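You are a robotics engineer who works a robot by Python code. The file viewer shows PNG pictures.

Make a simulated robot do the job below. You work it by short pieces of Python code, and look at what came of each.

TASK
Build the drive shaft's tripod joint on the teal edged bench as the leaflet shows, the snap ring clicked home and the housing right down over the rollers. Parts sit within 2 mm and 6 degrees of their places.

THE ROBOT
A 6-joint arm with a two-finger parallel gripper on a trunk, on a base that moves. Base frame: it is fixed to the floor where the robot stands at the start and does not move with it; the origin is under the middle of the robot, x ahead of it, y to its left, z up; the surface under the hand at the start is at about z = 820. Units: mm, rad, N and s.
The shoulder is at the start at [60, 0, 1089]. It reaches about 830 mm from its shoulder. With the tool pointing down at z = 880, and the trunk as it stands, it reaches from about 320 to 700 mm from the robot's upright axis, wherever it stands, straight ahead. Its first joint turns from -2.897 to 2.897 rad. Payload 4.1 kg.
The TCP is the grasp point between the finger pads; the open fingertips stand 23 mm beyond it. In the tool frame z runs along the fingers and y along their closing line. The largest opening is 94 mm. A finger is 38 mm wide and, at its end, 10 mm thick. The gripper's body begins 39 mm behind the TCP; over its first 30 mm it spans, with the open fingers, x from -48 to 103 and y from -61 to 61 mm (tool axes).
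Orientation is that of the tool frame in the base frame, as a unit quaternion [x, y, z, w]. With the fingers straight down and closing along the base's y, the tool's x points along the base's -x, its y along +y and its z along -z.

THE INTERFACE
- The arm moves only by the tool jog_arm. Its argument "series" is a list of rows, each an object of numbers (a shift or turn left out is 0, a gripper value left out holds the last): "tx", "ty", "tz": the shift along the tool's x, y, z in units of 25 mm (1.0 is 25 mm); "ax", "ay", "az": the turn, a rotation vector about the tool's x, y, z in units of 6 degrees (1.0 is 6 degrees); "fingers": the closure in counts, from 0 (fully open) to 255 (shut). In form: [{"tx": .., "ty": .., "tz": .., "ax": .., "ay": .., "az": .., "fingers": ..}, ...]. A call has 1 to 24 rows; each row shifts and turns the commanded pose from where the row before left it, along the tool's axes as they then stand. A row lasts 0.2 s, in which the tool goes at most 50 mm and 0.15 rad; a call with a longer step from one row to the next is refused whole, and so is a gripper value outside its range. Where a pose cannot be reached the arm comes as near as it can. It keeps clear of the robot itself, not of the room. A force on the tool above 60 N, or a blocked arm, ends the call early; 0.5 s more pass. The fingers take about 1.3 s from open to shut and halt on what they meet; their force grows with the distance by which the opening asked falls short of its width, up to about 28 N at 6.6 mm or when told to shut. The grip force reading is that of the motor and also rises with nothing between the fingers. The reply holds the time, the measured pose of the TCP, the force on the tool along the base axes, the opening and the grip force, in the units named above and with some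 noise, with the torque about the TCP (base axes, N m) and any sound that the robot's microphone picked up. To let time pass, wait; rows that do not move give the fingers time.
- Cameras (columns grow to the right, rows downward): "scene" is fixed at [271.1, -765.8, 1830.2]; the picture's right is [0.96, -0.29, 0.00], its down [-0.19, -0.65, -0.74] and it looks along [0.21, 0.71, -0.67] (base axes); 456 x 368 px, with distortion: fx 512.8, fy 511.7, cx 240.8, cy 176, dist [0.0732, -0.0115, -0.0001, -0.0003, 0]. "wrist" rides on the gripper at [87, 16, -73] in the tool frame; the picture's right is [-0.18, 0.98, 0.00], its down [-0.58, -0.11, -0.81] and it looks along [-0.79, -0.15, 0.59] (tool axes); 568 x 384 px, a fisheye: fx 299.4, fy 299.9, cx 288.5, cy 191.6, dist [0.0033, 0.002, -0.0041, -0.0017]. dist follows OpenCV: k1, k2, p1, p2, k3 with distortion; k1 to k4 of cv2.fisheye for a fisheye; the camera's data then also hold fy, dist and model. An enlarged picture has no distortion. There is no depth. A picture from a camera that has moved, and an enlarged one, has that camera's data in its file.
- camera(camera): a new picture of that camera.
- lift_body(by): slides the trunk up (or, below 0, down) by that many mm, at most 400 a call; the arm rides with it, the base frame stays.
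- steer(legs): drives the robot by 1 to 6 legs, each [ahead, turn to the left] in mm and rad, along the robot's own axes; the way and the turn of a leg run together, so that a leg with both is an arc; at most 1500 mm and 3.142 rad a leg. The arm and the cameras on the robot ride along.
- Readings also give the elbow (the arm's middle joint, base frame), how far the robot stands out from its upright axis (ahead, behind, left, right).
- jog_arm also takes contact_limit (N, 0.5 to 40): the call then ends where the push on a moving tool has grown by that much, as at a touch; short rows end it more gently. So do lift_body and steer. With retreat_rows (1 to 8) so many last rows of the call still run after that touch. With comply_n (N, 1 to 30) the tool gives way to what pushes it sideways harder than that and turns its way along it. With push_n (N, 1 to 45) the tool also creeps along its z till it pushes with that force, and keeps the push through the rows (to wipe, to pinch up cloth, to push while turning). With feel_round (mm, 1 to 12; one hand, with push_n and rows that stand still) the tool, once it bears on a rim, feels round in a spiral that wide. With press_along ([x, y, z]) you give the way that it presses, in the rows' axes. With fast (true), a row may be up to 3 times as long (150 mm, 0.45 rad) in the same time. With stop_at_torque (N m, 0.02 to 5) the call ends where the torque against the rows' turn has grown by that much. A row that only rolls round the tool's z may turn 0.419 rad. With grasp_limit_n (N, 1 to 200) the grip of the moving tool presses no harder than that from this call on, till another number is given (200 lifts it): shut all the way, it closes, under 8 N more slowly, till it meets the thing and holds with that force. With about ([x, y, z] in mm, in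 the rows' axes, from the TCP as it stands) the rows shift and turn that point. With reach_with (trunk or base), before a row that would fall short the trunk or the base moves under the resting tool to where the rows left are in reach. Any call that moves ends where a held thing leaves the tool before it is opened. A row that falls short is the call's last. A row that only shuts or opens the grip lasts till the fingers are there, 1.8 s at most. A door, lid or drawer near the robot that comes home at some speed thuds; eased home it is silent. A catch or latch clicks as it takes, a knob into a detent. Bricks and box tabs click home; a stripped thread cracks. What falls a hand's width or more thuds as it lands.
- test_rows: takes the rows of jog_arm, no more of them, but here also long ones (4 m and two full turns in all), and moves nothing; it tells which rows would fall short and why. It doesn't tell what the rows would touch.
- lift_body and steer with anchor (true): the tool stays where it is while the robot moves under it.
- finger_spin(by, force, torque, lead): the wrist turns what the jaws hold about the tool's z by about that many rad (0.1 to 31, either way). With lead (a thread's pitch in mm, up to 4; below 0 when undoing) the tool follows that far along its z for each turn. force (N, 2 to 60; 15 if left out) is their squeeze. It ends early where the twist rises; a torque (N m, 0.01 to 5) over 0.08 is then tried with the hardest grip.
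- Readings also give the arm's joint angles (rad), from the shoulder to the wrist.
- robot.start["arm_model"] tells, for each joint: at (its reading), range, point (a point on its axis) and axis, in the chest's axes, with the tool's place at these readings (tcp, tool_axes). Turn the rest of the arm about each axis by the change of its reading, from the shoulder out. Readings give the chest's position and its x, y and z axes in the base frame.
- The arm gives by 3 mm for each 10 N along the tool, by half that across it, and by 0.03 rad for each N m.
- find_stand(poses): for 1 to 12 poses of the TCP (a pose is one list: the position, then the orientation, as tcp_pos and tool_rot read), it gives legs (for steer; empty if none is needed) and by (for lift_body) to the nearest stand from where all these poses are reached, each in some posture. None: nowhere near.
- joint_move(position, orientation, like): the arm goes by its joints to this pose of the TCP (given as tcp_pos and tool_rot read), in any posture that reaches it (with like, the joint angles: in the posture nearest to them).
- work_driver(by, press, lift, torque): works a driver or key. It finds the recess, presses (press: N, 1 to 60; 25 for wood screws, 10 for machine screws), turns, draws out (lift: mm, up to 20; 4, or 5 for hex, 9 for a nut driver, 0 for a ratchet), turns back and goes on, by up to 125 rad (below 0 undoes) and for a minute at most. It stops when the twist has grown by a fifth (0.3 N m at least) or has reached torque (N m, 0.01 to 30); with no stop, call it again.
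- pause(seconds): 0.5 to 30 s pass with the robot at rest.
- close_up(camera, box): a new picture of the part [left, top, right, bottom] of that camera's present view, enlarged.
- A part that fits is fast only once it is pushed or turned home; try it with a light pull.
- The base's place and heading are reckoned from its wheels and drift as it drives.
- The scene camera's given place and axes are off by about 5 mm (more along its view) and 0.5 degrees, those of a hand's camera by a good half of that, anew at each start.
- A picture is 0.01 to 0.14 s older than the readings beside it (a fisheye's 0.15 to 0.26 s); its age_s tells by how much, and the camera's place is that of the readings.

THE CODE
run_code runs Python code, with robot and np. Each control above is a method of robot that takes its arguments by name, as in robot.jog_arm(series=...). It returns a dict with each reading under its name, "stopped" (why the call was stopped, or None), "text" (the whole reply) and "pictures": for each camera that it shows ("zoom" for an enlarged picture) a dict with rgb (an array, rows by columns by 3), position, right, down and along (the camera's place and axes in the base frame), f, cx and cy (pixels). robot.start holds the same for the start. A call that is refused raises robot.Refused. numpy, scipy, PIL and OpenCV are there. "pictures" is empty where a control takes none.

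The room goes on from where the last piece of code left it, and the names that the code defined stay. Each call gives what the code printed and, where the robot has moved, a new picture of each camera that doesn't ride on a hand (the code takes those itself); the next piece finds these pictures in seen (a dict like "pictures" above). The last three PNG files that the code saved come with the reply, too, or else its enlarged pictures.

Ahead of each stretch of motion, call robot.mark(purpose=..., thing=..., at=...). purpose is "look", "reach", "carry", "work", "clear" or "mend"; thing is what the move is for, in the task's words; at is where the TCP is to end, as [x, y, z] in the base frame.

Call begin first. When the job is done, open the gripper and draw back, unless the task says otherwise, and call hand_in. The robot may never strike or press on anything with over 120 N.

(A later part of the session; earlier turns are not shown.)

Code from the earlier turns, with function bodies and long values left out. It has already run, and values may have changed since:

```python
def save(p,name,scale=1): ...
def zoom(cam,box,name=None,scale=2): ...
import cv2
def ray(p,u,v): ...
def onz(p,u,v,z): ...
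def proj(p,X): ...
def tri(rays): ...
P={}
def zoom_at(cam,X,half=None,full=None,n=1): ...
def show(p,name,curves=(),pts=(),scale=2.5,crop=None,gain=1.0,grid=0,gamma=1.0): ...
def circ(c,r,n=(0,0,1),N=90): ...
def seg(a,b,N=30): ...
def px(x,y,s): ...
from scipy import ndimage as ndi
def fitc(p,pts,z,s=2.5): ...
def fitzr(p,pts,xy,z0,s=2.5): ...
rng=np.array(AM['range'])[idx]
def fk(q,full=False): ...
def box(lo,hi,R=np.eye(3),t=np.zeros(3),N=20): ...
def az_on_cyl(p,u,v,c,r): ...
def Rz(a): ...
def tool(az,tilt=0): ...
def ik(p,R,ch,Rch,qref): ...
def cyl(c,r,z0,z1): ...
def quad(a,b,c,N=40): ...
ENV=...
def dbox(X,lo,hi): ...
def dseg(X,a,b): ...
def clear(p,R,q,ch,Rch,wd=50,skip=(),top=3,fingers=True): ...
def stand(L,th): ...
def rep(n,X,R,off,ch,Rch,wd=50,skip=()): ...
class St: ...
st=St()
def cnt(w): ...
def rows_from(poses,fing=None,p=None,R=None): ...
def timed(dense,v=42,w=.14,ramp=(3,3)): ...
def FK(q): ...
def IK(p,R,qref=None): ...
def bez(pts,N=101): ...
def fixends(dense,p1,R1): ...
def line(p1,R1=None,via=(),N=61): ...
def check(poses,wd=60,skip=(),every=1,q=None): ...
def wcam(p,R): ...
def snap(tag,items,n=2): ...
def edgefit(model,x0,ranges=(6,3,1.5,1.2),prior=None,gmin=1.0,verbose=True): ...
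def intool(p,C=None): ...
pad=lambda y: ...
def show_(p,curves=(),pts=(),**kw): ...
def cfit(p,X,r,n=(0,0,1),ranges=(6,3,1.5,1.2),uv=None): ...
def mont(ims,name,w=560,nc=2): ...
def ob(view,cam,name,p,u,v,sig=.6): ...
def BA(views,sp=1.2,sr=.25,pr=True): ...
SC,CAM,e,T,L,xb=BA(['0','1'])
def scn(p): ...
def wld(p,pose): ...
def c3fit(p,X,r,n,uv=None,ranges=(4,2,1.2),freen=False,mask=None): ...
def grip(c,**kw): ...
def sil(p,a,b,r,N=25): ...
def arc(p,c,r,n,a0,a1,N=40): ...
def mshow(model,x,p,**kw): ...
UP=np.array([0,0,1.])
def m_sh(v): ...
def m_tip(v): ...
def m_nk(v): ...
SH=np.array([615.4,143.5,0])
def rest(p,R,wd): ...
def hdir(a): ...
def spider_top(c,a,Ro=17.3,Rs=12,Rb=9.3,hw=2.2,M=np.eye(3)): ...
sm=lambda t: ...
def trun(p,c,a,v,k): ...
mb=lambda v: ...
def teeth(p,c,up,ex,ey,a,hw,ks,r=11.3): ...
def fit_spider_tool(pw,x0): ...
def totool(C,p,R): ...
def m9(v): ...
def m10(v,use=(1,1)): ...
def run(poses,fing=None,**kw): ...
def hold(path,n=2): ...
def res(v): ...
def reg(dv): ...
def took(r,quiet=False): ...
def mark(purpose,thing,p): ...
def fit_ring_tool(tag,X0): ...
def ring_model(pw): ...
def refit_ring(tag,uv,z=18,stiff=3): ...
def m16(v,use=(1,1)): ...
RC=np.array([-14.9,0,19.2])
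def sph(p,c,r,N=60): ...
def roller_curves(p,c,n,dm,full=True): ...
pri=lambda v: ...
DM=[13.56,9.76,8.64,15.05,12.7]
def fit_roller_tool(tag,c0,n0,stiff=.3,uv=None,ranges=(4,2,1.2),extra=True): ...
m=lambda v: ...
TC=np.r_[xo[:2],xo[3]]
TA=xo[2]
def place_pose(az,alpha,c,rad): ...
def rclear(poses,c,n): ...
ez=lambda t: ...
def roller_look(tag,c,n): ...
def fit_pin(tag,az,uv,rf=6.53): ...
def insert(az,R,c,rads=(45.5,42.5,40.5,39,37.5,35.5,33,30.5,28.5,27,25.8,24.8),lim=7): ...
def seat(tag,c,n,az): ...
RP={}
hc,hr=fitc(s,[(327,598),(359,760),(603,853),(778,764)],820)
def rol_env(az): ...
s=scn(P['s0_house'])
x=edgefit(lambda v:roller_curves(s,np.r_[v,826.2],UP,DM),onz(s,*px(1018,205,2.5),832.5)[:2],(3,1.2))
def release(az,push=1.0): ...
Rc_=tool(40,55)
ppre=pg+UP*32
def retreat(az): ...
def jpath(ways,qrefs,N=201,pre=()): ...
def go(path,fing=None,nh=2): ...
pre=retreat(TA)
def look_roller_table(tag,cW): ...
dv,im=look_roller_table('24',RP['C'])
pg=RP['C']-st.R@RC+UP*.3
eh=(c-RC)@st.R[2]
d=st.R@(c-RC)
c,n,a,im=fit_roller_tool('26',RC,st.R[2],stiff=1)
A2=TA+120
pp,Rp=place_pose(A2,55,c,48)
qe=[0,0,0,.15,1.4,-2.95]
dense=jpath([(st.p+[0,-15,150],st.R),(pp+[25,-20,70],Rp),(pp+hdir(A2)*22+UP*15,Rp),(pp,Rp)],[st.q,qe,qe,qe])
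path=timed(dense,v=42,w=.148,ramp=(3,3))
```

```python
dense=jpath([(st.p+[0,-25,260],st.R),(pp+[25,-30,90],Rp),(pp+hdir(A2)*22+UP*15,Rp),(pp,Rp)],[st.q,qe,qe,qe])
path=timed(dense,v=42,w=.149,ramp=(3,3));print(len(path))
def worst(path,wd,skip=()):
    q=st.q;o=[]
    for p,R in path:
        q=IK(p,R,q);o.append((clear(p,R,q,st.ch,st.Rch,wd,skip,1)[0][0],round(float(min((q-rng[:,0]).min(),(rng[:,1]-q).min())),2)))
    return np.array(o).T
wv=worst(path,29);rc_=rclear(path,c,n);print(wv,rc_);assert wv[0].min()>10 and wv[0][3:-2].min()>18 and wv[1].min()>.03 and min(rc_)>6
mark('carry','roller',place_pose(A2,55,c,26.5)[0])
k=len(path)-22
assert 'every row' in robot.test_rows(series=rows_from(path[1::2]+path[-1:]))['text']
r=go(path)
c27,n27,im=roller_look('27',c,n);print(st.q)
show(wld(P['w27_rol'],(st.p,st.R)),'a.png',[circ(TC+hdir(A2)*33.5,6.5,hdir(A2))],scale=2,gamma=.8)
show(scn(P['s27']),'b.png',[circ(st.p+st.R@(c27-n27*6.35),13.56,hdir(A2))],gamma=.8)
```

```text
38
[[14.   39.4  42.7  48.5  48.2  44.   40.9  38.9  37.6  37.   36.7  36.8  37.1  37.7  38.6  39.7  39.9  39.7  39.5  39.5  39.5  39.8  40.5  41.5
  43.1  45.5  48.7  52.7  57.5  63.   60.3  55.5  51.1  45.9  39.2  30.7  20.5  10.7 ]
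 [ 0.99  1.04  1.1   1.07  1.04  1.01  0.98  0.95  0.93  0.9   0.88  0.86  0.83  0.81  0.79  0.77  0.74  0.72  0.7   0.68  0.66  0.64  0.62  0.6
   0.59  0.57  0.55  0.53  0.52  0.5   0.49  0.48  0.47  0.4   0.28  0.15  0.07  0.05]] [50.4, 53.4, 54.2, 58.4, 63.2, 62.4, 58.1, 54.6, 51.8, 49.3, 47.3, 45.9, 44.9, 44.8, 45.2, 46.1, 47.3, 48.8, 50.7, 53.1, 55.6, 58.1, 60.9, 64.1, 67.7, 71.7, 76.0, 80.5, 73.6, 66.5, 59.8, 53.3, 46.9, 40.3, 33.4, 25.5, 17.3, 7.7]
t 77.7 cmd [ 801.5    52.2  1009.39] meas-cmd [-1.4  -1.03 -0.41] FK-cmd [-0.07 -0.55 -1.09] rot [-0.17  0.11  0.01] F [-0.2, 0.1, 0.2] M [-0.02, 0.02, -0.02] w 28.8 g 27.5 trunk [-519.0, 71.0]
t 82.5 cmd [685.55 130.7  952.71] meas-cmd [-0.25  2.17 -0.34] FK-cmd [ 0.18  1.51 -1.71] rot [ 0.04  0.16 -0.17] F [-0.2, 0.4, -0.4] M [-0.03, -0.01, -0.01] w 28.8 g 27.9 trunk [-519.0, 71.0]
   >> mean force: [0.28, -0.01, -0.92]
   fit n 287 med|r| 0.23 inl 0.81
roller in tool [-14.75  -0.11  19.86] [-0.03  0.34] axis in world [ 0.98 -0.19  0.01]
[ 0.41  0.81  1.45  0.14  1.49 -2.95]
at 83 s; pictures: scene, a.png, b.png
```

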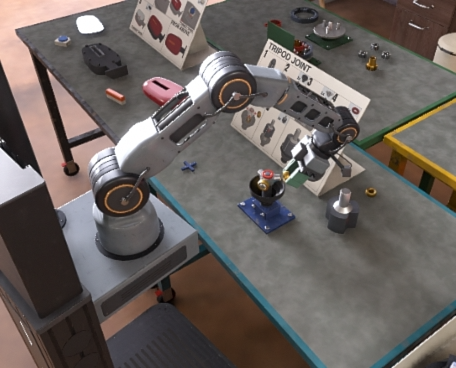

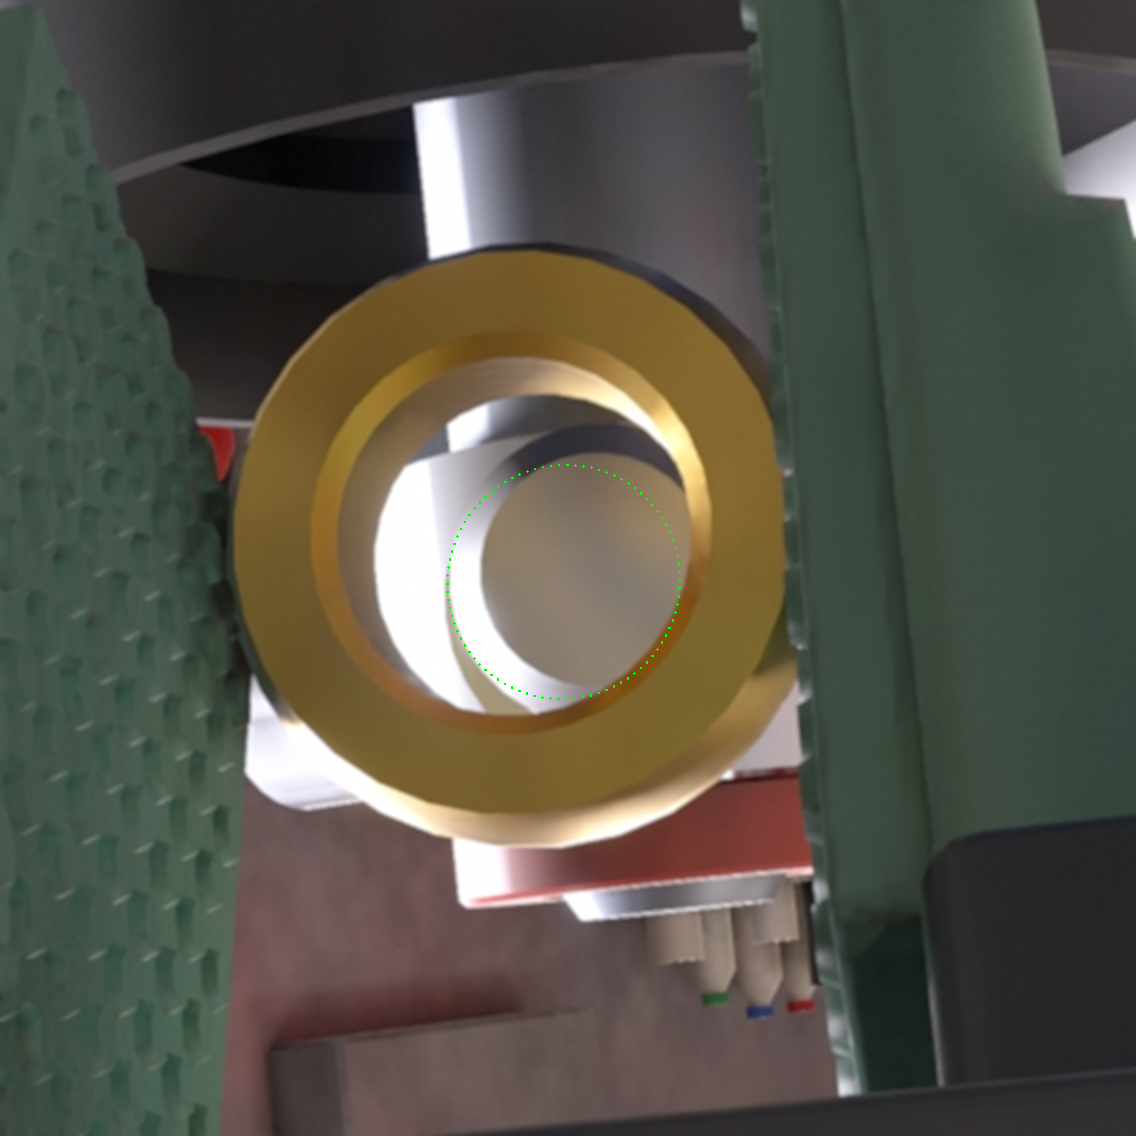

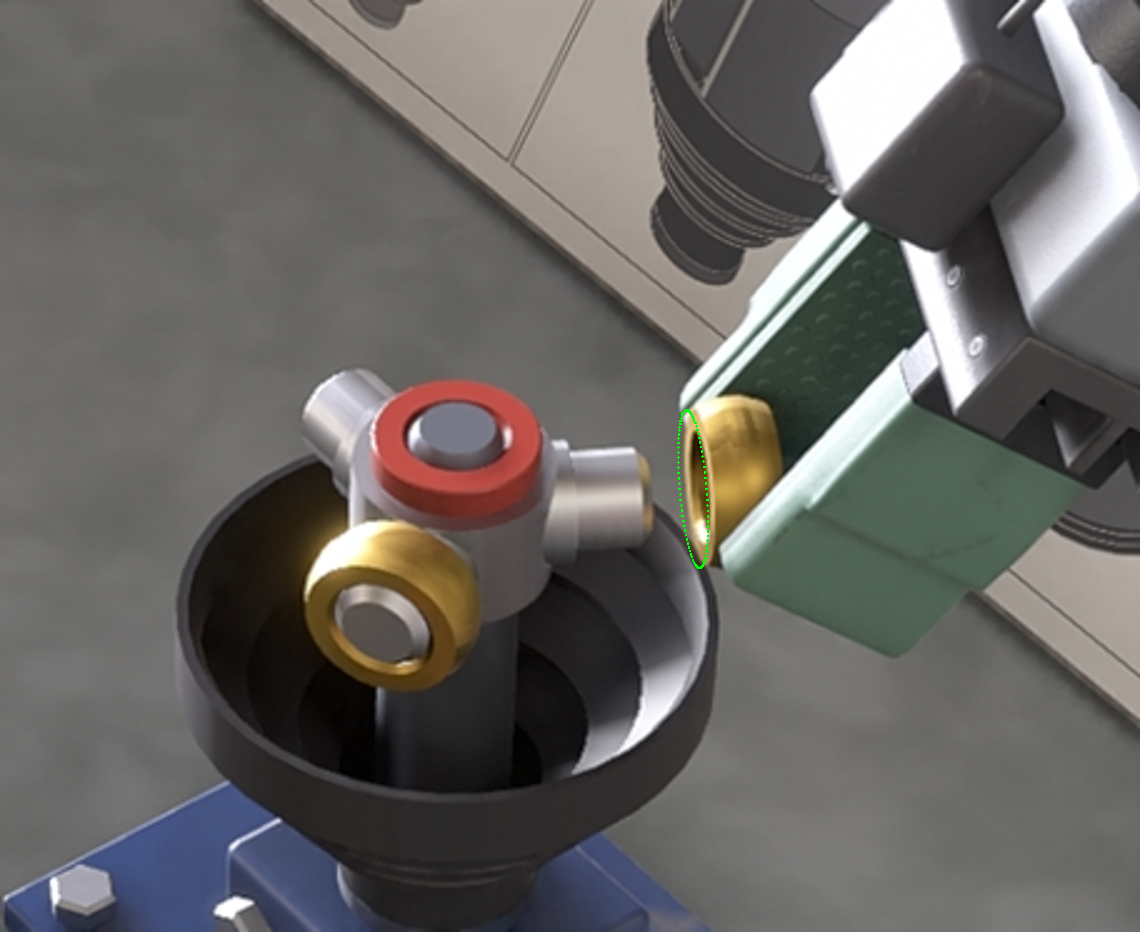

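```python
def fit_pin(tag,az,uv,c,n,rf=6.53):
    pw=wld(P[f'w{tag}_rol'],(st.p,st.R));d=hdir(az);E=TC+d*33.5
    o,u=ray(pw,*uv);X0=o+u*((E-o)@d)/(u@d)
    polys=[proj(intool(pw),circ(c+n*s*5.25,8.35,n)).astype(np.float32) for s in(1,-1)]
    mk=np.array([all(cv2.pointPolygonTest(pl,(float(a),float(b)),False)>0 for pl in polys) for a,b in proj(pw,circ(X0,rf,d,70))])
    m=lambda v:[(pw,circ(v,rf,d,70),mk)]
    x=edgefit(m,X0,(3,1.5,1.2),prior=lambda v:np.array([(v-E)@d*1.]));return E-x,mshow(m,x,pw,scale=2,gamma=.8)
dv,im=fit_pin('27',A2,px(597,570,2),c27,n27);print('true-cmd',dv,'radial',dv@hdir(A2));assert np.abs(dv).max()<3 and abs(dv@hdir(A2))<1.2
reg(dv)
r=insert(A2,st.R,c27,rads=(45.5,42.5,40.5,39,37.5,35.5,33,30.5,28.5,27,26,25.2))
c28,n28,im=roller_look('28',c27,n27);seat('28',c28,n28,A2)
im.save('a.png');show(P['s28'],'b.png',gamma=.8)
```

```text
fit n 44 med|r| 0.06 inl 0.98
true-cmd [1.98 1.36 0.75] radial 1.7172262585615148
Traceback (most recent call last):
  File "code58", line 9, in <module>
    dv,im=fit_pin('27',A2,px(597,570,2),c27,n27);print('true-cmd',dv,'radial',dv@hdir(A2));assert np.abs(dv).max()<3 and abs(dv@hdir(A2))<1.2
                                                                                                  ^^^^^^^^^^^^^^^^^^^^^^^^^^^^^^^^^^^^^^^^^^^
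AssertionError
at 83 s; pictures: none, as the robot has not moved
```

```python
def setradial(dv,az,rad):
    u=TC+hdir(az)*33.5-(st.p+st.R@CAM[0]);return dv+u*(rad-dv@hdir(az))/(u@hdir(az))
dv=setradial(dv,A2,.3);print(dv)
reg(dv)
r=insert(A2,st.R,c27,rads=(45.5,42.5,40.5,39,37.5,35.5,33,30.5,28.5,27,26,25.2))
c28,n28,im=roller_look('28',c27,n27);seat('28',c28,n28,A2)
im.save('a.png');show(P['s28'],'b.png',gamma=.8)
```

```text
[0.62 1.77 0.56]
t 85.2 cmd [662.99 134.69 952.73] meas-cmd [0.43 2.35 0.41] FK-cmd [ 1.45 -0.2  -1.26] rot [ 0.07  0.08 -0.43] F [1.0, 1.6, 0.8] M [0.07, 0.0, -0.05] w 28.8 g 27.2 trunk [-519.0, 71.0]
   fit n 269 med|r| 0.21 inl 0.81
roller in tool [-14.79  -0.03  19.8 ] [ 0.99 -0.97] axis in world [ 0.98 -0.18 -0.01]
   fit n 70 med|r| 0.11 inl 1.00
pin end beyond roller centre 6.6472616782679745 lateral 0.24095083646642926
at 85 s; pictures: scene, a.png, b.png
```

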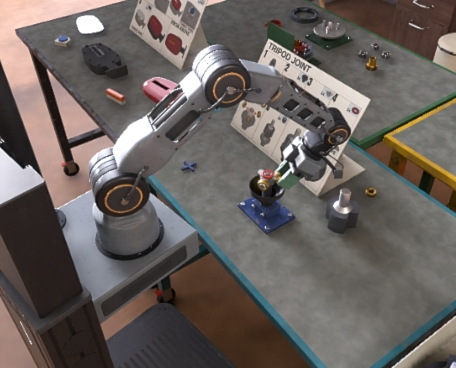

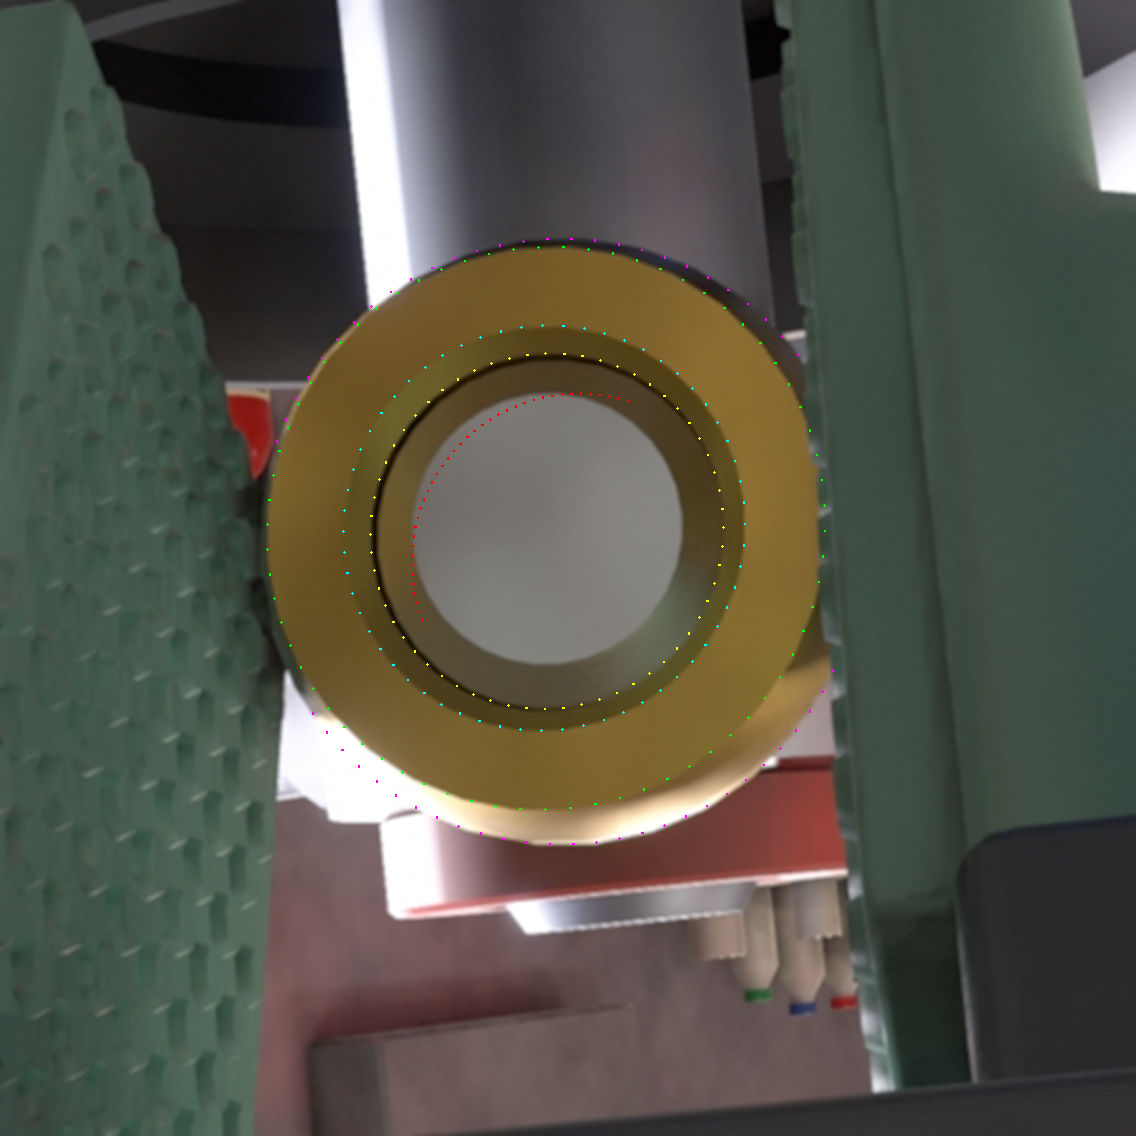

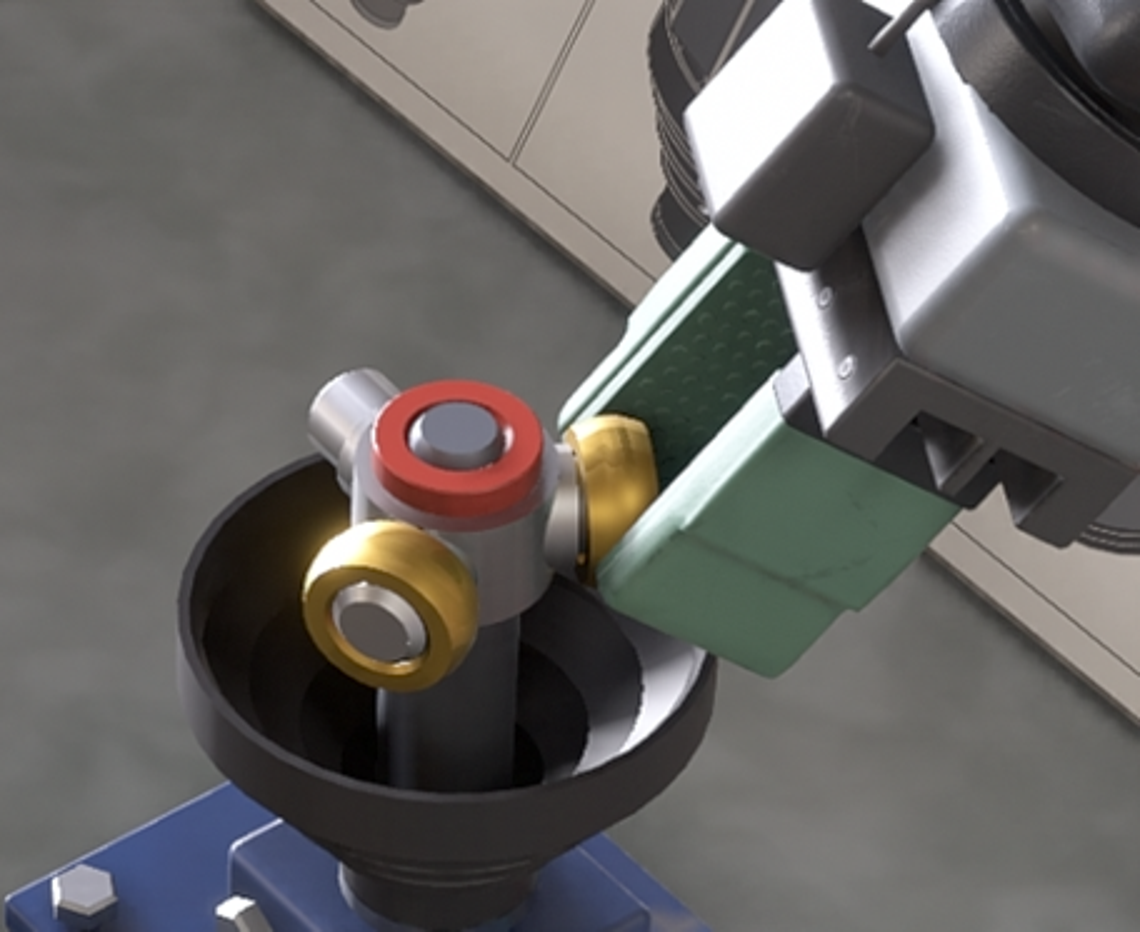

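```python
r=run([(st.p-hdir(A2)*.6+[0,.25,.2],st.R)]*2)
release(A2);ENV['r350']=rol_env(A2)
def house_outline(c,a,z,R=42,hw=22.4,N=12):
    o=[]
    for k in(0,120,240):
        d,t=hdir(a+k),hdir(a+k+90);h=np.degrees(np.arcsin(hw/R));x1=np.sqrt(R*R-hw*hw)
        o+=[seg(d*15-t*hw,d*x1-t*hw,N),np.array([hdir(a+k+u)*R for u in np.linspace(-h,h,2*N)]),seg(d*x1+t*hw,d*15+t*hw,N)]
    return [C+np.r_[c[:2],z] for C in o]
ENV['house']=np.vstack([np.vstack(house_outline(hc,-15.7,z,N=7)) for z in np.linspace(820,877.5,9)]+[cyl(hc,13,878,934),circ(np.r_[hc[:2],878],24,N=24)])
for al in(45,47,49):
    for az in(58,62,66,70): rep(f'B {az} {al}',RP['B'],tool(az,al),RC,st.ch,st.Rch,skip=['B'])
ALB=47;Rb_=tool(66,ALB);pg=RP['B']-Rb_@RC;ppre=pg+UP*32;qe=[0,0,0,1,1,1.3]
pre=retreat(A2)
dense=jpath([(pre[-1][0]+[25,-45,60],st.R),(ppre+[-30,-70,160],Rb_),(ppre+[0,-10,60],Rb_),(ppre,Rb_)],[st.q,qe,qe,qe],pre=pre)
path=timed(dense,v=42,w=.149,ramp=(1.5,3));print(len(path));check(pre+path+[(pg,Rb_)],wd=40,every=2)
```

```text
t 85.6 cmd [662.4  135.04 952.93] meas-cmd [0.62 2.1  0.31] FK-cmd [ 1.47  0.23 -0.84] rot [-0.05 -0.05 -0.39] F [2.6, 2.7, 0.1] M [0.01, 0.0, -0.07] w 28.8 g 27.9 trunk [-519.0, 71.0]
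t 86.9 cmd [662.73 135.46 953.13] meas-cmd [ 0.19  0.48 -0.2 ] FK-cmd [ 0.62 -0.1  -1.67] rot [ 0.01 -0.06  0.19] F [0.9, 0.5, 0.5] M [-0.02, -0.03, 0.0] w 39.5 g 0.0 trunk [-519.0, 71.0]
   >> mean force: [-0.03, 0.05, -0.04]
B 58 45 613 [0.58 1.28 0.93 1.02 0.84 1.34] [(14.5, 'box', 'house'), (16.8, 'wrist', 'house'), (19.9, 'fore', 'house')]
B 62 45 621 [0.59 1.31 0.85 0.98 0.91 1.34] [(17.8, 'body', 'house'), (19.6, 'box', 'house'), (24.7, 'fore', 'house')]
B 66 45 629 [0.6  1.36 0.76 0.94 0.99 1.34] [(15.4, 'body', 'house'), (25.5, 'box', 'house'), (26.8, 'box', 'table')]
B 70 45 638 [0.6  1.41 0.66 0.9  1.07 1.35] [(14.5, 'body', 'house'), (26.8, 'box', 'table'), (31.3, 'fore', 'house')]
B 58 47 612 [0.59 1.28 0.94 1.08 0.85 1.29] [(13.9, 'box', 'house'), (14.8, 'wrist', 'house'), (16.3, 'body', 'house')]
B 62 47 620 [0.6  1.32 0.86 1.03 0.92 1.3 ] [(14.2, 'body', 'house'), (19.2, 'box', 'house'), (22.3, 'fore', 'house')]
B 66 47 629 [0.6  1.36 0.77 0.98 1.   1.3 ] [(11.9, 'body', 'house'), (24.4, 'box', 'table'), (25.0, 'box', 'house')]
B 70 47 638 [0.61 1.42 0.66 0.94 1.08 1.31] [(11.8, 'body', 'house'), (24.4, 'box', 'table'), (29.5, 'fore', 'house')]
B 58 49 611 [0.6  1.28 0.95 1.13 0.86 1.24] [(12.6, 'body', 'house'), (12.8, 'box', 'house'), (13.6, 'wrist', 'house')]
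B 62 49 619 [0.61 1.32 0.87 1.08 0.93 1.25] [(10.6, 'body', 'house'), (18.4, 'box', 'house'), (20.3, 'fore', 'house')]
B 66 49 628 [0.61 1.37 0.78 1.03 1.01 1.27] [(8.4, 'body', 'house'), (22.0, 'box', 'table'), (24.5, 'box', 'house')]
B 70 49 637 [0.61 1.42 0.66 0.98 1.09 1.28] [(9.4, 'body', 'house'), (22.0, 'box', 'table'), (27.8, 'fore', 'house')]
34
0 [666. 135. 960.] [ 0.41  0.73  1.55  0.14  1.46 -2.95] dq 0.02 lim 0.05 [(4.9, 'f1', 'r350'), (6.1, 'f2', 'r350')]
2 [680. 126. 986.] [ 0.43  0.72  1.48  0.14  1.53 -2.88] dq 0.07 lim 0.12 [(23.2, 'f2', 'r350'), (26.8, 'f2', 'sp')]
4 [698. 119. 994.] [ 0.46  0.73  1.42  0.18  1.54 -2.61] dq 0.14 lim 0.39 [(38.3, 'f1', 'r350'), (42.4, 'f1', 'sp')]
6 [713. 117. 998.] [ 0.49  0.75  1.38  0.23  1.53 -2.34] dq 0.14 lim 0.48 [(46.6, 'f1', 'r350'), (50.4, 'f1', 'sp')]
8 [727. 115. 999.] [ 0.51  0.76  1.34  0.28  1.51 -2.06] dq 0.14 lim 0.50 [(54.6, 'f1', 'r350'), (57.7, 'f1', 'sp')]
10 [742. 113. 999.] [ 0.52  0.78  1.3   0.32  1.49 -1.78] dq 0.14 lim 0.52 [(56.6, 'f2', 'house'), (67.0, 'f1', 'r350')]
12 [756. 112. 999.] [ 0.54  0.8   1.27  0.37  1.47 -1.51] dq 0.14 lim 0.54 [(45.9, 'f2', 'house'), (69.7, 'body', 'house')]
14 [771. 111. 999.] [ 0.56  0.82  1.23  0.42  1.44 -1.23] dq 0.14 lim 0.57 [(38.5, 'f2', 'house'), (68.1, 'body', 'house')]
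16 [785. 110. 998.] [ 0.57  0.84  1.2   0.47  1.41 -0.96] dq 0.14 lim 0.59 [(34.3, 'f2', 'house'), (66.8, 'body', 'house')]
18 [800. 108. 996.] [ 0.58  0.87  1.17  0.52  1.38 -0.68] dq 0.14 lim 0.62 [(33.0, 'f2', 'house'), (65.6, 'f1', 'leaf')]
20 [815. 107. 994.] [ 0.6   0.89  1.13  0.57  1.35 -0.41] dq 0.14 lim 0.65 [(34.5, 'f2', 'house'), (49.8, 'f1', 'leaf')]
22 [830. 106. 992.] [ 0.61  0.92  1.1   0.62  1.32 -0.14] dq 0.14 lim 0.69 [(39.2, 'f2', 'house'), (47.0, 'f1', 'leaf')]
24 [845. 104. 988.] [0.62 0.95 1.06 0.68 1.28 0.13] dq 0.14 lim 0.72 [(44.0, 'f1', 'leaf'), (46.1, 'f2', 'house')]
26 [860. 103. 983.] [0.62 0.99 1.03 0.73 1.25 0.4 ] dq 0.13 lim 0.76 [(45.9, 'f1', 'leaf'), (52.9, 'f2', 'house')]
28 [876. 102. 975.] [0.63 1.03 0.99 0.78 1.2  0.67] dq 0.13 lim 0.80 [(47.0, 'body', 'house'), (57.5, 'f2', 'house')]
30 [891. 102. 964.] [0.63 1.07 0.95 0.84 1.16 0.93] dq 0.13 lim 0.85 [(41.5, 'body', 'house'), (54.7, 'f2', 'leaf')]
32 [907. 105. 944.] [0.63 1.14 0.9  0.9  1.1  1.18] dq 0.13 lim 0.87 [(41.3, 'body', 'house'), (58.5, 'f2', 'leaf')]
34 [918. 118. 896.] [0.61 1.25 0.84 0.96 1.02 1.34] dq 0.06 lim 0.80 [(31.0, 'body', 'house'), (33.5, 'f2', 'B')]
36 [918. 121. 850.] [0.6  1.36 0.77 0.98 1.   1.3 ] dq 0.08 lim 0.70 [(0.6, 'f1', 'table'), (0.6, 'f2', 'table')]
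at 87 s; pictures: scene
```

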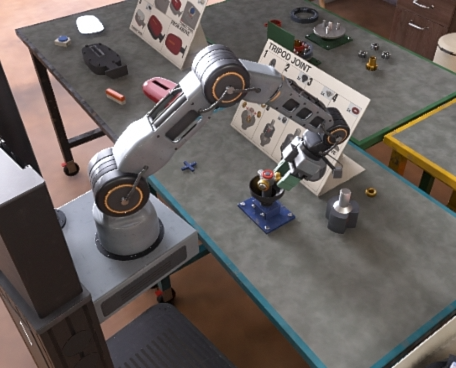

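```python
wv=worst(path,40);assert wv[0].min()>18
assert 'every row' in robot.test_rows(series=rows_from(pre+path[1::2]+path[-1:]+[(pg,Rb_)]))['text']
full_=pre+path
mark('reach','roller',pg)
r=go(full_)
dv,im=look_roller_table('29',RP['B']);im.save('a.png')
P['s29_h']=zoom_at('scene',[850,70,900],half=55);show(P['s29_h'],'b.png')
P['s29_sh']=zoom_at('scene',SH+UP*940,n=3);show(P['s29_sh'],'c.png')
```

```text
t 90.1 cmd [763.33 111.49 999.12] meas-cmd [-0.22  0.95 -0.08] FK-cmd [-0.15  0.75 -0.54] rot [ 0.    0.36 -0.24] F [-0.5, -0.3, 1.1] M [0.01, -0.01, -0.04] w 39.5 g 0.1 trunk [-519.0, 71.0]
t 95.0 cmd [917.91 120.87 882.19] meas-cmd [-0.09 -0.03 -1.45] FK-cmd [-0.21 -0.93 -3.52] rot [-0.01  0.1  -0.18] F [0.3, 0.6, -0.2] M [0.01, 0.0, -0.01] w 39.5 g 0.0 trunk [-519.0, 71.0]
   >> mean force: [0.16, 0.05, -0.29]
   fit n 290 med|r| 0.12 inl 0.93
true-cmd [-0.53 -1.54 -2.11] [-0.17  0.68]
at 95 s; pictures: scene, a.png, b.png, c.png
```

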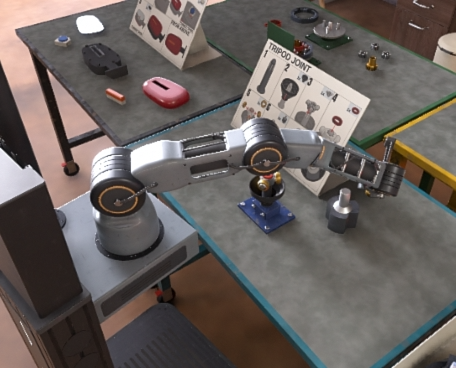

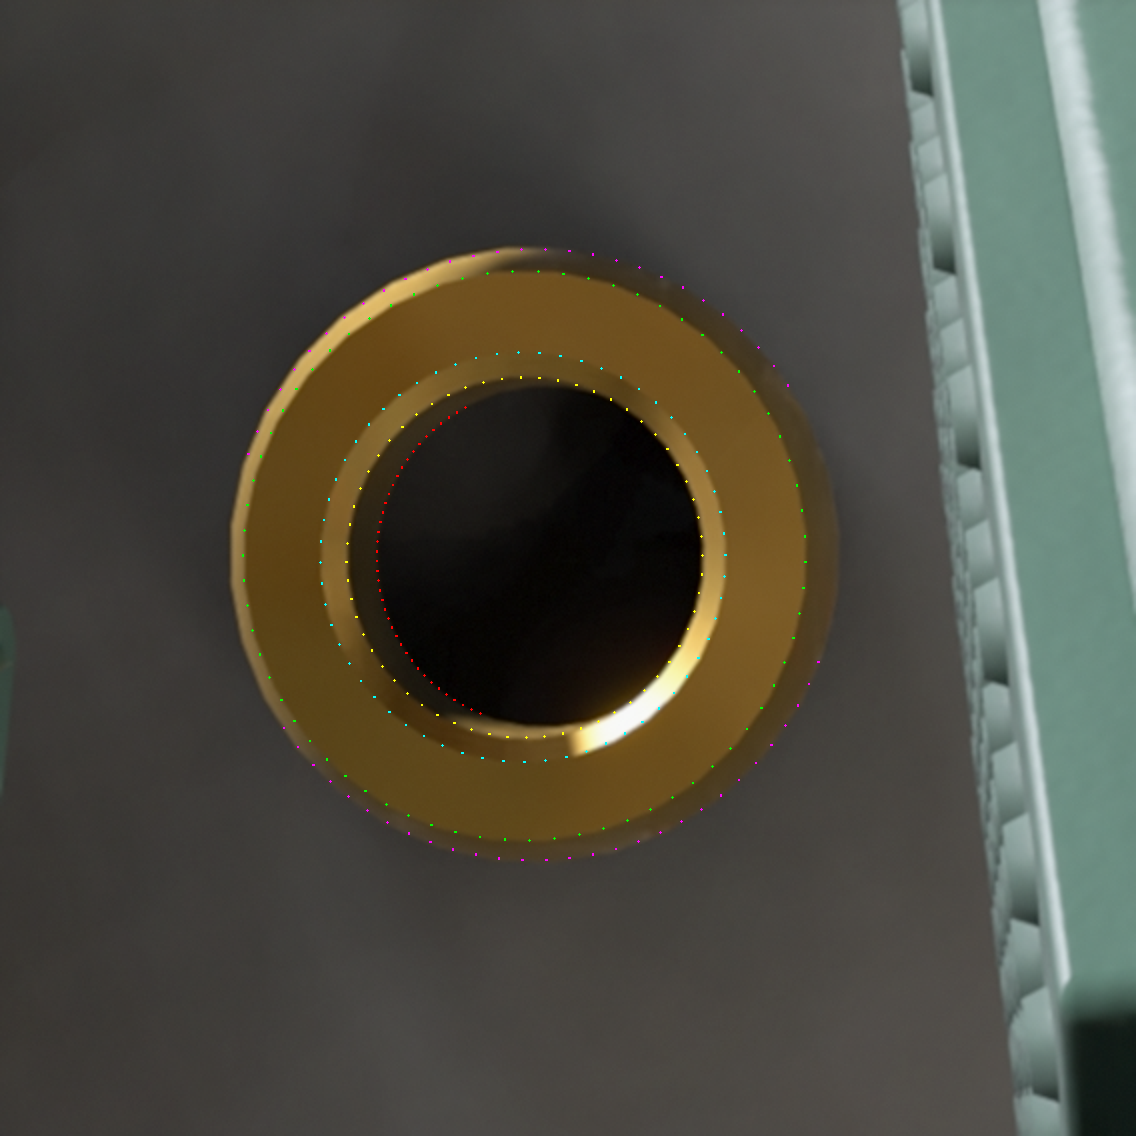

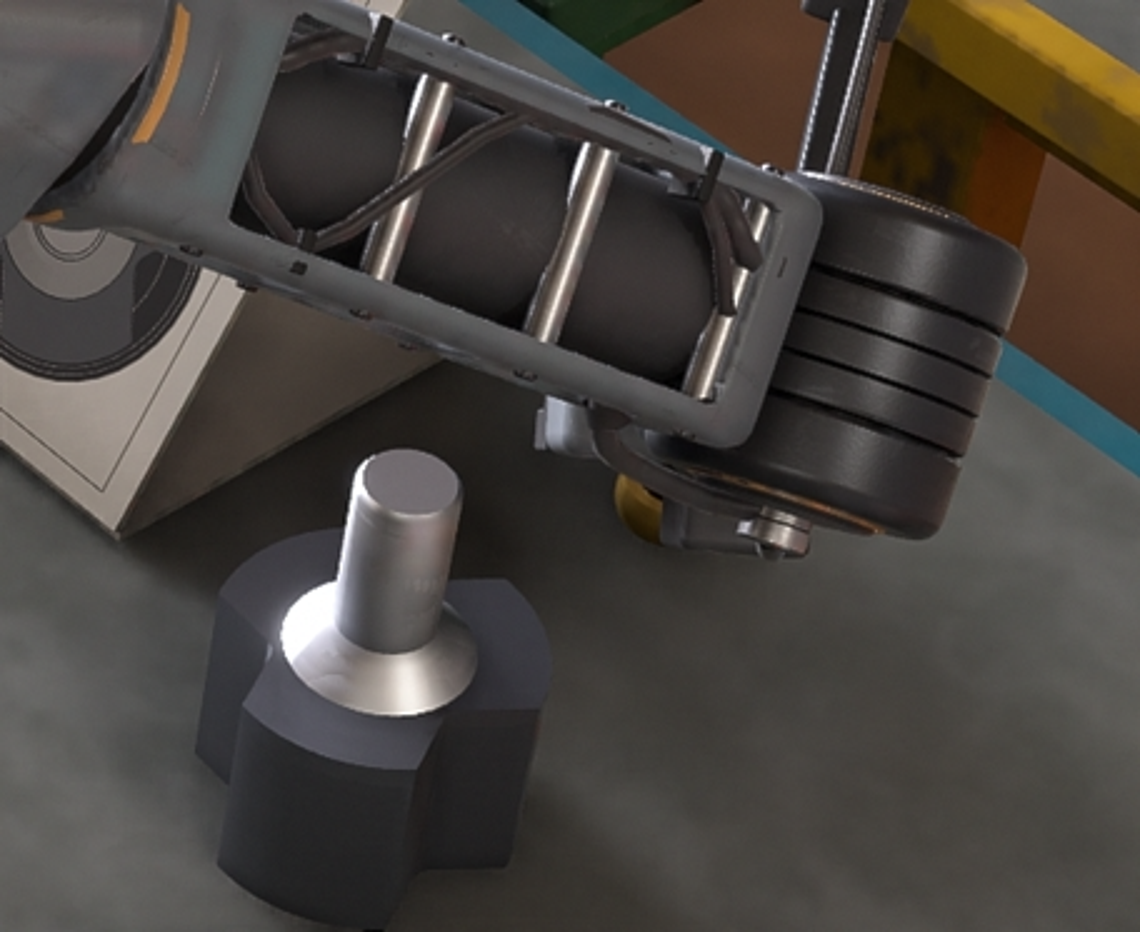

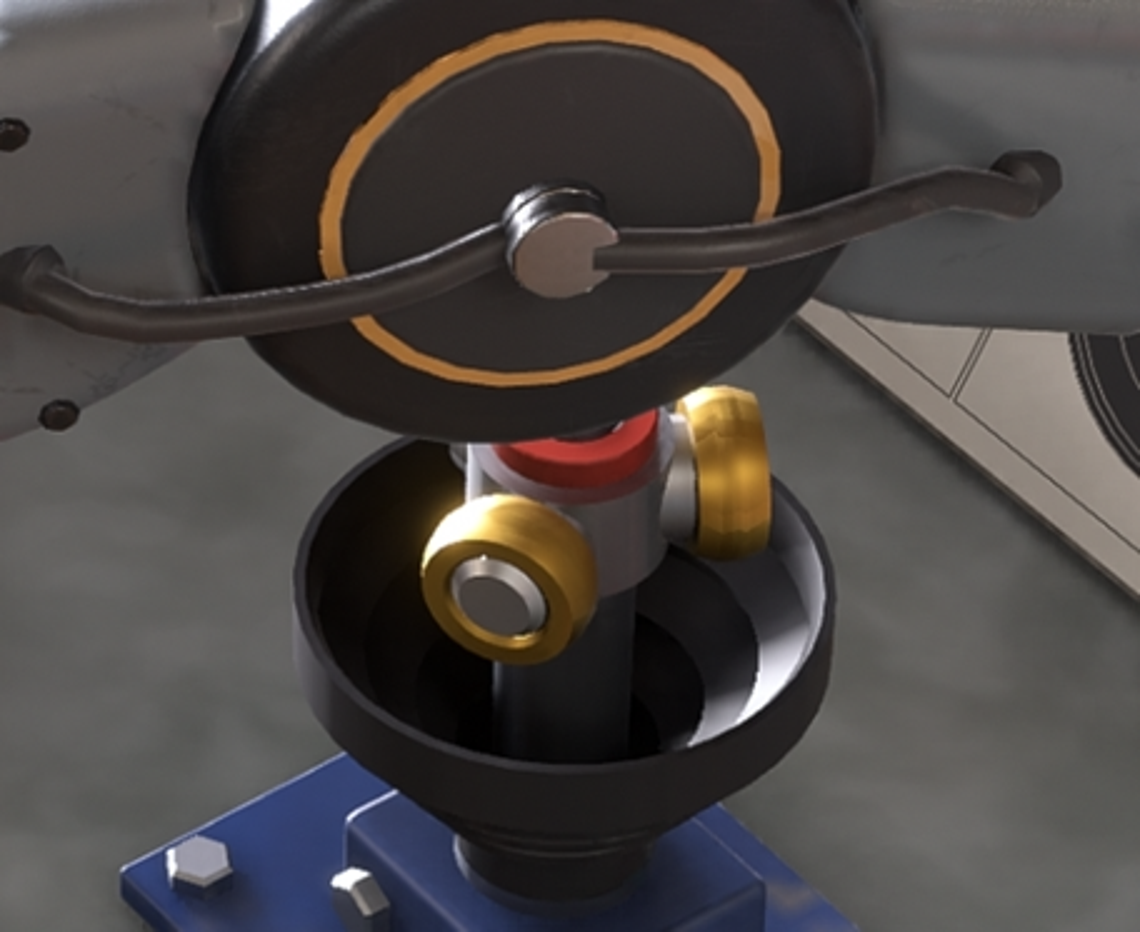

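```python
reg(dv);pg=RP['B']-st.R@RC+UP*1.0
r=run(hold(timed(line(pg,via=[pg+UP*15]),v=10,ramp=(1.5,3)),2),contact_limit=5)
snap('30',dict(rol=(st.p-st.off+st.R@RC,52)))
c,n,a,im=fit_roller_tool('30',RC,st.R[2],stiff=10,ranges=(6,3,1.2));eh=(c-RC)@st.R[2];print(c,a,'height err',eh)
assert np.linalg.norm(c-RC)<2.5 and not r['stopped']
d=st.R@(c-RC);d[2]=min(0,d[2]+.7)
r=run([(st.p+d,st.R)]*4,255)
snap('31',dict(rol=(st.p-st.off+st.R@RC,52)))
c,n,a,im=fit_roller_tool('31',RC,st.R[2],stiff=1);print(c,a);im.save('a.png')
ENV.pop('B')
A3=TA-120;pp,Rp=place_pose(A3,ALB,c,48);qe=[0,0,0,-.8,1.,2.5]
dense=jpath([(st.p+[-20,-25,190],st.R),(np.array([740,60,1080.]),tool(90,5)),(pp+hdir(A3)*10+UP*110,Rp),(pp+hdir(A3)*30+UP*25,Rp),(pp,Rp)],[st.q,[0,0,0,0,1.3,1.5],qe,qe,qe])
path=timed(dense,v=42,w=.14,ramp=(3,4));print(len(path));check(path+[place_pose(A3,ALB,c,26)],wd=29);print(rclear(path,c,n))
```

```text
t 96.8 cmd [917.91 120.87 851.19] meas-cmd [-0.82 -0.87  0.74] FK-cmd [-0.49 -1.21 -1.55] rot [-0.1   0.16 -0.06] F [0.6, -0.6, 0.2] M [-0.03, 0.0, 0.02] w 39.5 g 0.0 trunk [-519.0, 71.0]
   >> mean force: [-0.12, 0.37, 0.05]
   fit n 199 med|r| 0.64 inl 0.43
[-17.06  -0.13  21.84] [-0.  0.] height err -3.3746364955261807
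Traceback (most recent call last):
  File "code62", line 6, in <module>
    assert np.linalg.norm(c-RC)<2.5 and not r['stopped']
           ^^^^^^^^^^^^^^^^^^^^^^^^^^^^^^^^^^^^^^^^^^^^^
AssertionError
at 97 s; pictures: scene, 370_zoom.png, 371_zoom.png
```

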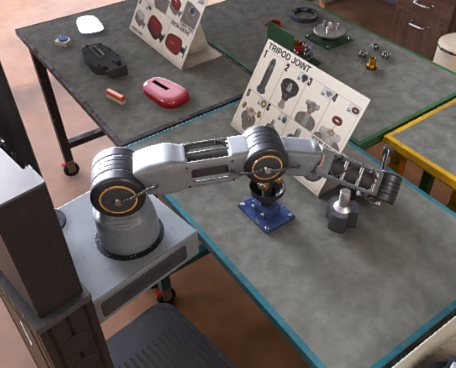

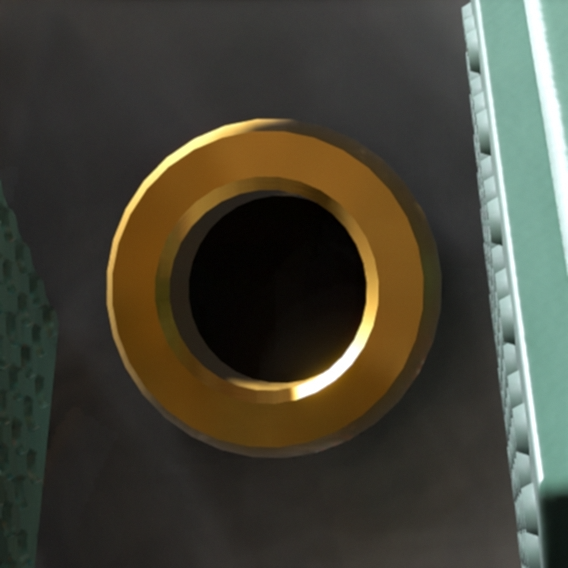

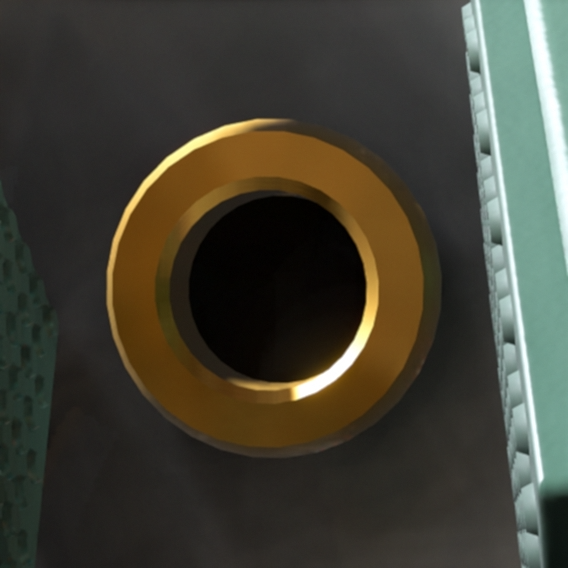

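```python
c,n,a,im=fit_roller_tool('30',RC,st.R[2],stiff=10,uv=(267,290),ranges=(2,1.2,1.2));eh=(c-RC)@st.R[2];print(c,a,'height err',eh)
assert np.linalg.norm(c-RC)<2.5
d=st.R@(c-RC);d[2]=min(0,d[2]+.7)
r=run([(st.p+d,st.R)]*4,255)
snap('31',dict(rol=(st.p-st.off+st.R@RC,52)))
c,n,a,im=fit_roller_tool('31',RC,st.R[2],stiff=1);print(c,a);im.save('a.png')
ENV.pop('B')
A3=TA-120;pp,Rp=place_pose(A3,ALB,c,48);qe=[0,0,0,-.8,1.,2.5]
dense=jpath([(st.p+[-20,-25,190],st.R),(np.array([740,60,1080.]),tool(90,5)),(pp+hdir(A3)*10+UP*110,Rp),(pp+hdir(A3)*30+UP*25,Rp),(pp,Rp)],[st.q,[0,0,0,0,1.3,1.5],qe,qe,qe])
path=timed(dense,v=42,w=.14,ramp=(3,4));print(len(path));check(path+[place_pose(A3,ALB,c,26)],wd=29);print(rclear(path,c,n))
```

```text
fit n 290 med|r| 0.15 inl 0.91
[-15.03   0.79  20.94] [-0.14  0.61] height err -1.2766631732615117
t 97.7 cmd [919.11 121.63 850.61] meas-cmd [-0.72  0.37  0.32] FK-cmd [-0.04 -0.27 -0.94] rot [-0.04  0.07 -0.09] F [0.3, 0.6, 0.7] M [-0.02, 0.0, 0.0] w 29.0 g 28.0 trunk [-519.0, 71.0]
   >> mean force: [0.08, -0.17, 0.18]
   fit n 288 med|r| 0.15 inl 0.89
[-16.43  -0.08  20.39] [-0.11  0.72]
18
0 [920. 120. 864.] [0.6  1.33 0.78 0.97 1.01 1.33] dq 0.03 lim 0.73 [(14.8, 'f2', 'table'), (14.9, 'f1', 'table')]
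1 [918. 117. 892.] [0.61 1.27 0.82 0.95 1.03 1.35] dq 0.07 lim 0.78 [(31.3, 'body', 'house'), (38.8, 'box', 'house')]
2 [908. 115. 933.] [0.6  1.15 0.9  0.87 1.07 1.38] dq 0.12 lim 0.86 [(43.7, 'body', 'house'), (52.2, 'f2', 'leaf')]
3 [885. 120. 967.] [0.58 1.02 1.01 0.75 1.1  1.43] dq 0.13 lim 0.91 [(34.6, 'f2', 'leaf'), (49.9, 'cam', 'leaf')]
4 [856. 131. 989.] [0.54 0.9  1.12 0.61 1.12 1.49] dq 0.14 lim 0.89 [(27.4, 'f2', 'leaf'), (38.5, 'f1', 'leaf')]
5 [ 825.  142. 1002.] [0.5  0.8  1.22 0.48 1.14 1.55] dq 0.13 lim 0.87 [(25.9, 'f1', 'leaf'), (41.4, 'cam', 'leaf')]
6 [ 794.  153. 1009.] [0.44 0.72 1.32 0.35 1.15 1.61] dq 0.13 lim 0.85 [(37.7, 'f1', 'leaf'), (52.0, 'body', 'leaf')]
7 [ 764.  164. 1013.] [0.38 0.65 1.41 0.22 1.17 1.68] dq 0.13 lim 0.84 [(61.6, 'f1', 'leaf'), (64.3, 'body', 'leaf')]
8 [ 736.  173. 1015.] [0.32 0.59 1.5  0.09 1.17 1.75] dq 0.13 lim 0.83 [(68.5, 'f2', 'r350'), (71.0, 'f2', 'sp')]
9 [ 708.  180. 1016.] [ 0.25  0.54  1.59 -0.03  1.18  1.83] dq 0.13 lim 0.83 [(53.2, 'f2', 'r350'), (57.1, 'f2', 'sp')]
10 [ 683.  188. 1015.] [ 0.17  0.49  1.67 -0.16  1.19  1.91] dq 0.13 lim 0.82 [(47.8, 'f2', 'r350'), (48.3, 'f2', 'sp')]
11 [ 660.  194. 1014.] [ 0.09  0.46  1.75 -0.28  1.19  2.  ] dq 0.12 lim 0.81 [(42.8, 'f2', 'sp'), (42.9, 'f2', 'shaft')]
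12 [ 639.  201. 1011.] [ 0.01  0.43  1.84 -0.41  1.18  2.11] dq 0.12 lim 0.73 [(41.5, 'f2', 'sp'), (41.7, 'f2', 'shaft')]
13 [ 620.  209. 1006.] [-0.08  0.41  1.91 -0.53  1.18  2.21] dq 0.12 lim 0.65 [(39.0, 'f2', 'sp'), (41.8, 'f2', 'shaft')]
14 [604. 218. 995.] [-0.16  0.41  1.99 -0.66  1.16  2.34] dq 0.12 lim 0.57 [(36.2, 'f2', 'sp'), (40.8, 'f1', 'sp')]
15 [592. 223. 977.] [-0.23  0.44  2.06 -0.76  1.12  2.46] dq 0.12 lim 0.51 [(29.4, 'f2', 'sp'), (31.5, 'f1', 'sp')]
16 [589. 219. 957.] [-0.23  0.48  2.09 -0.81  1.07  2.52] dq 0.06 lim 0.48 [(18.7, 'f2', 'sp'), (19.2, 'f1', 'sp')]
17 [590. 213. 949.] [-0.22  0.49  2.1  -0.83  1.05  2.54] dq 0.02 lim 0.47 [(12.2, 'f1', 'sp'), (12.5, 'f2', 'sp')]
18 [597. 192. 949.] [-0.16  0.48  2.13 -0.88  1.02  2.53] dq 0.05 lim 0.44 [(3.5, 'f2', 'boot'), (3.6, 'f1', 'boot')]
[68.9, 71.7, 72.1, 60.4, 42.1, 42.4, 58.7, 81.8, 75.8, 56.0, 43.6, 38.2, 31.9, 30.2, 24.3, 18.3, 14.3, 7.9]
at 98 s; pictures: scene, a.png
```

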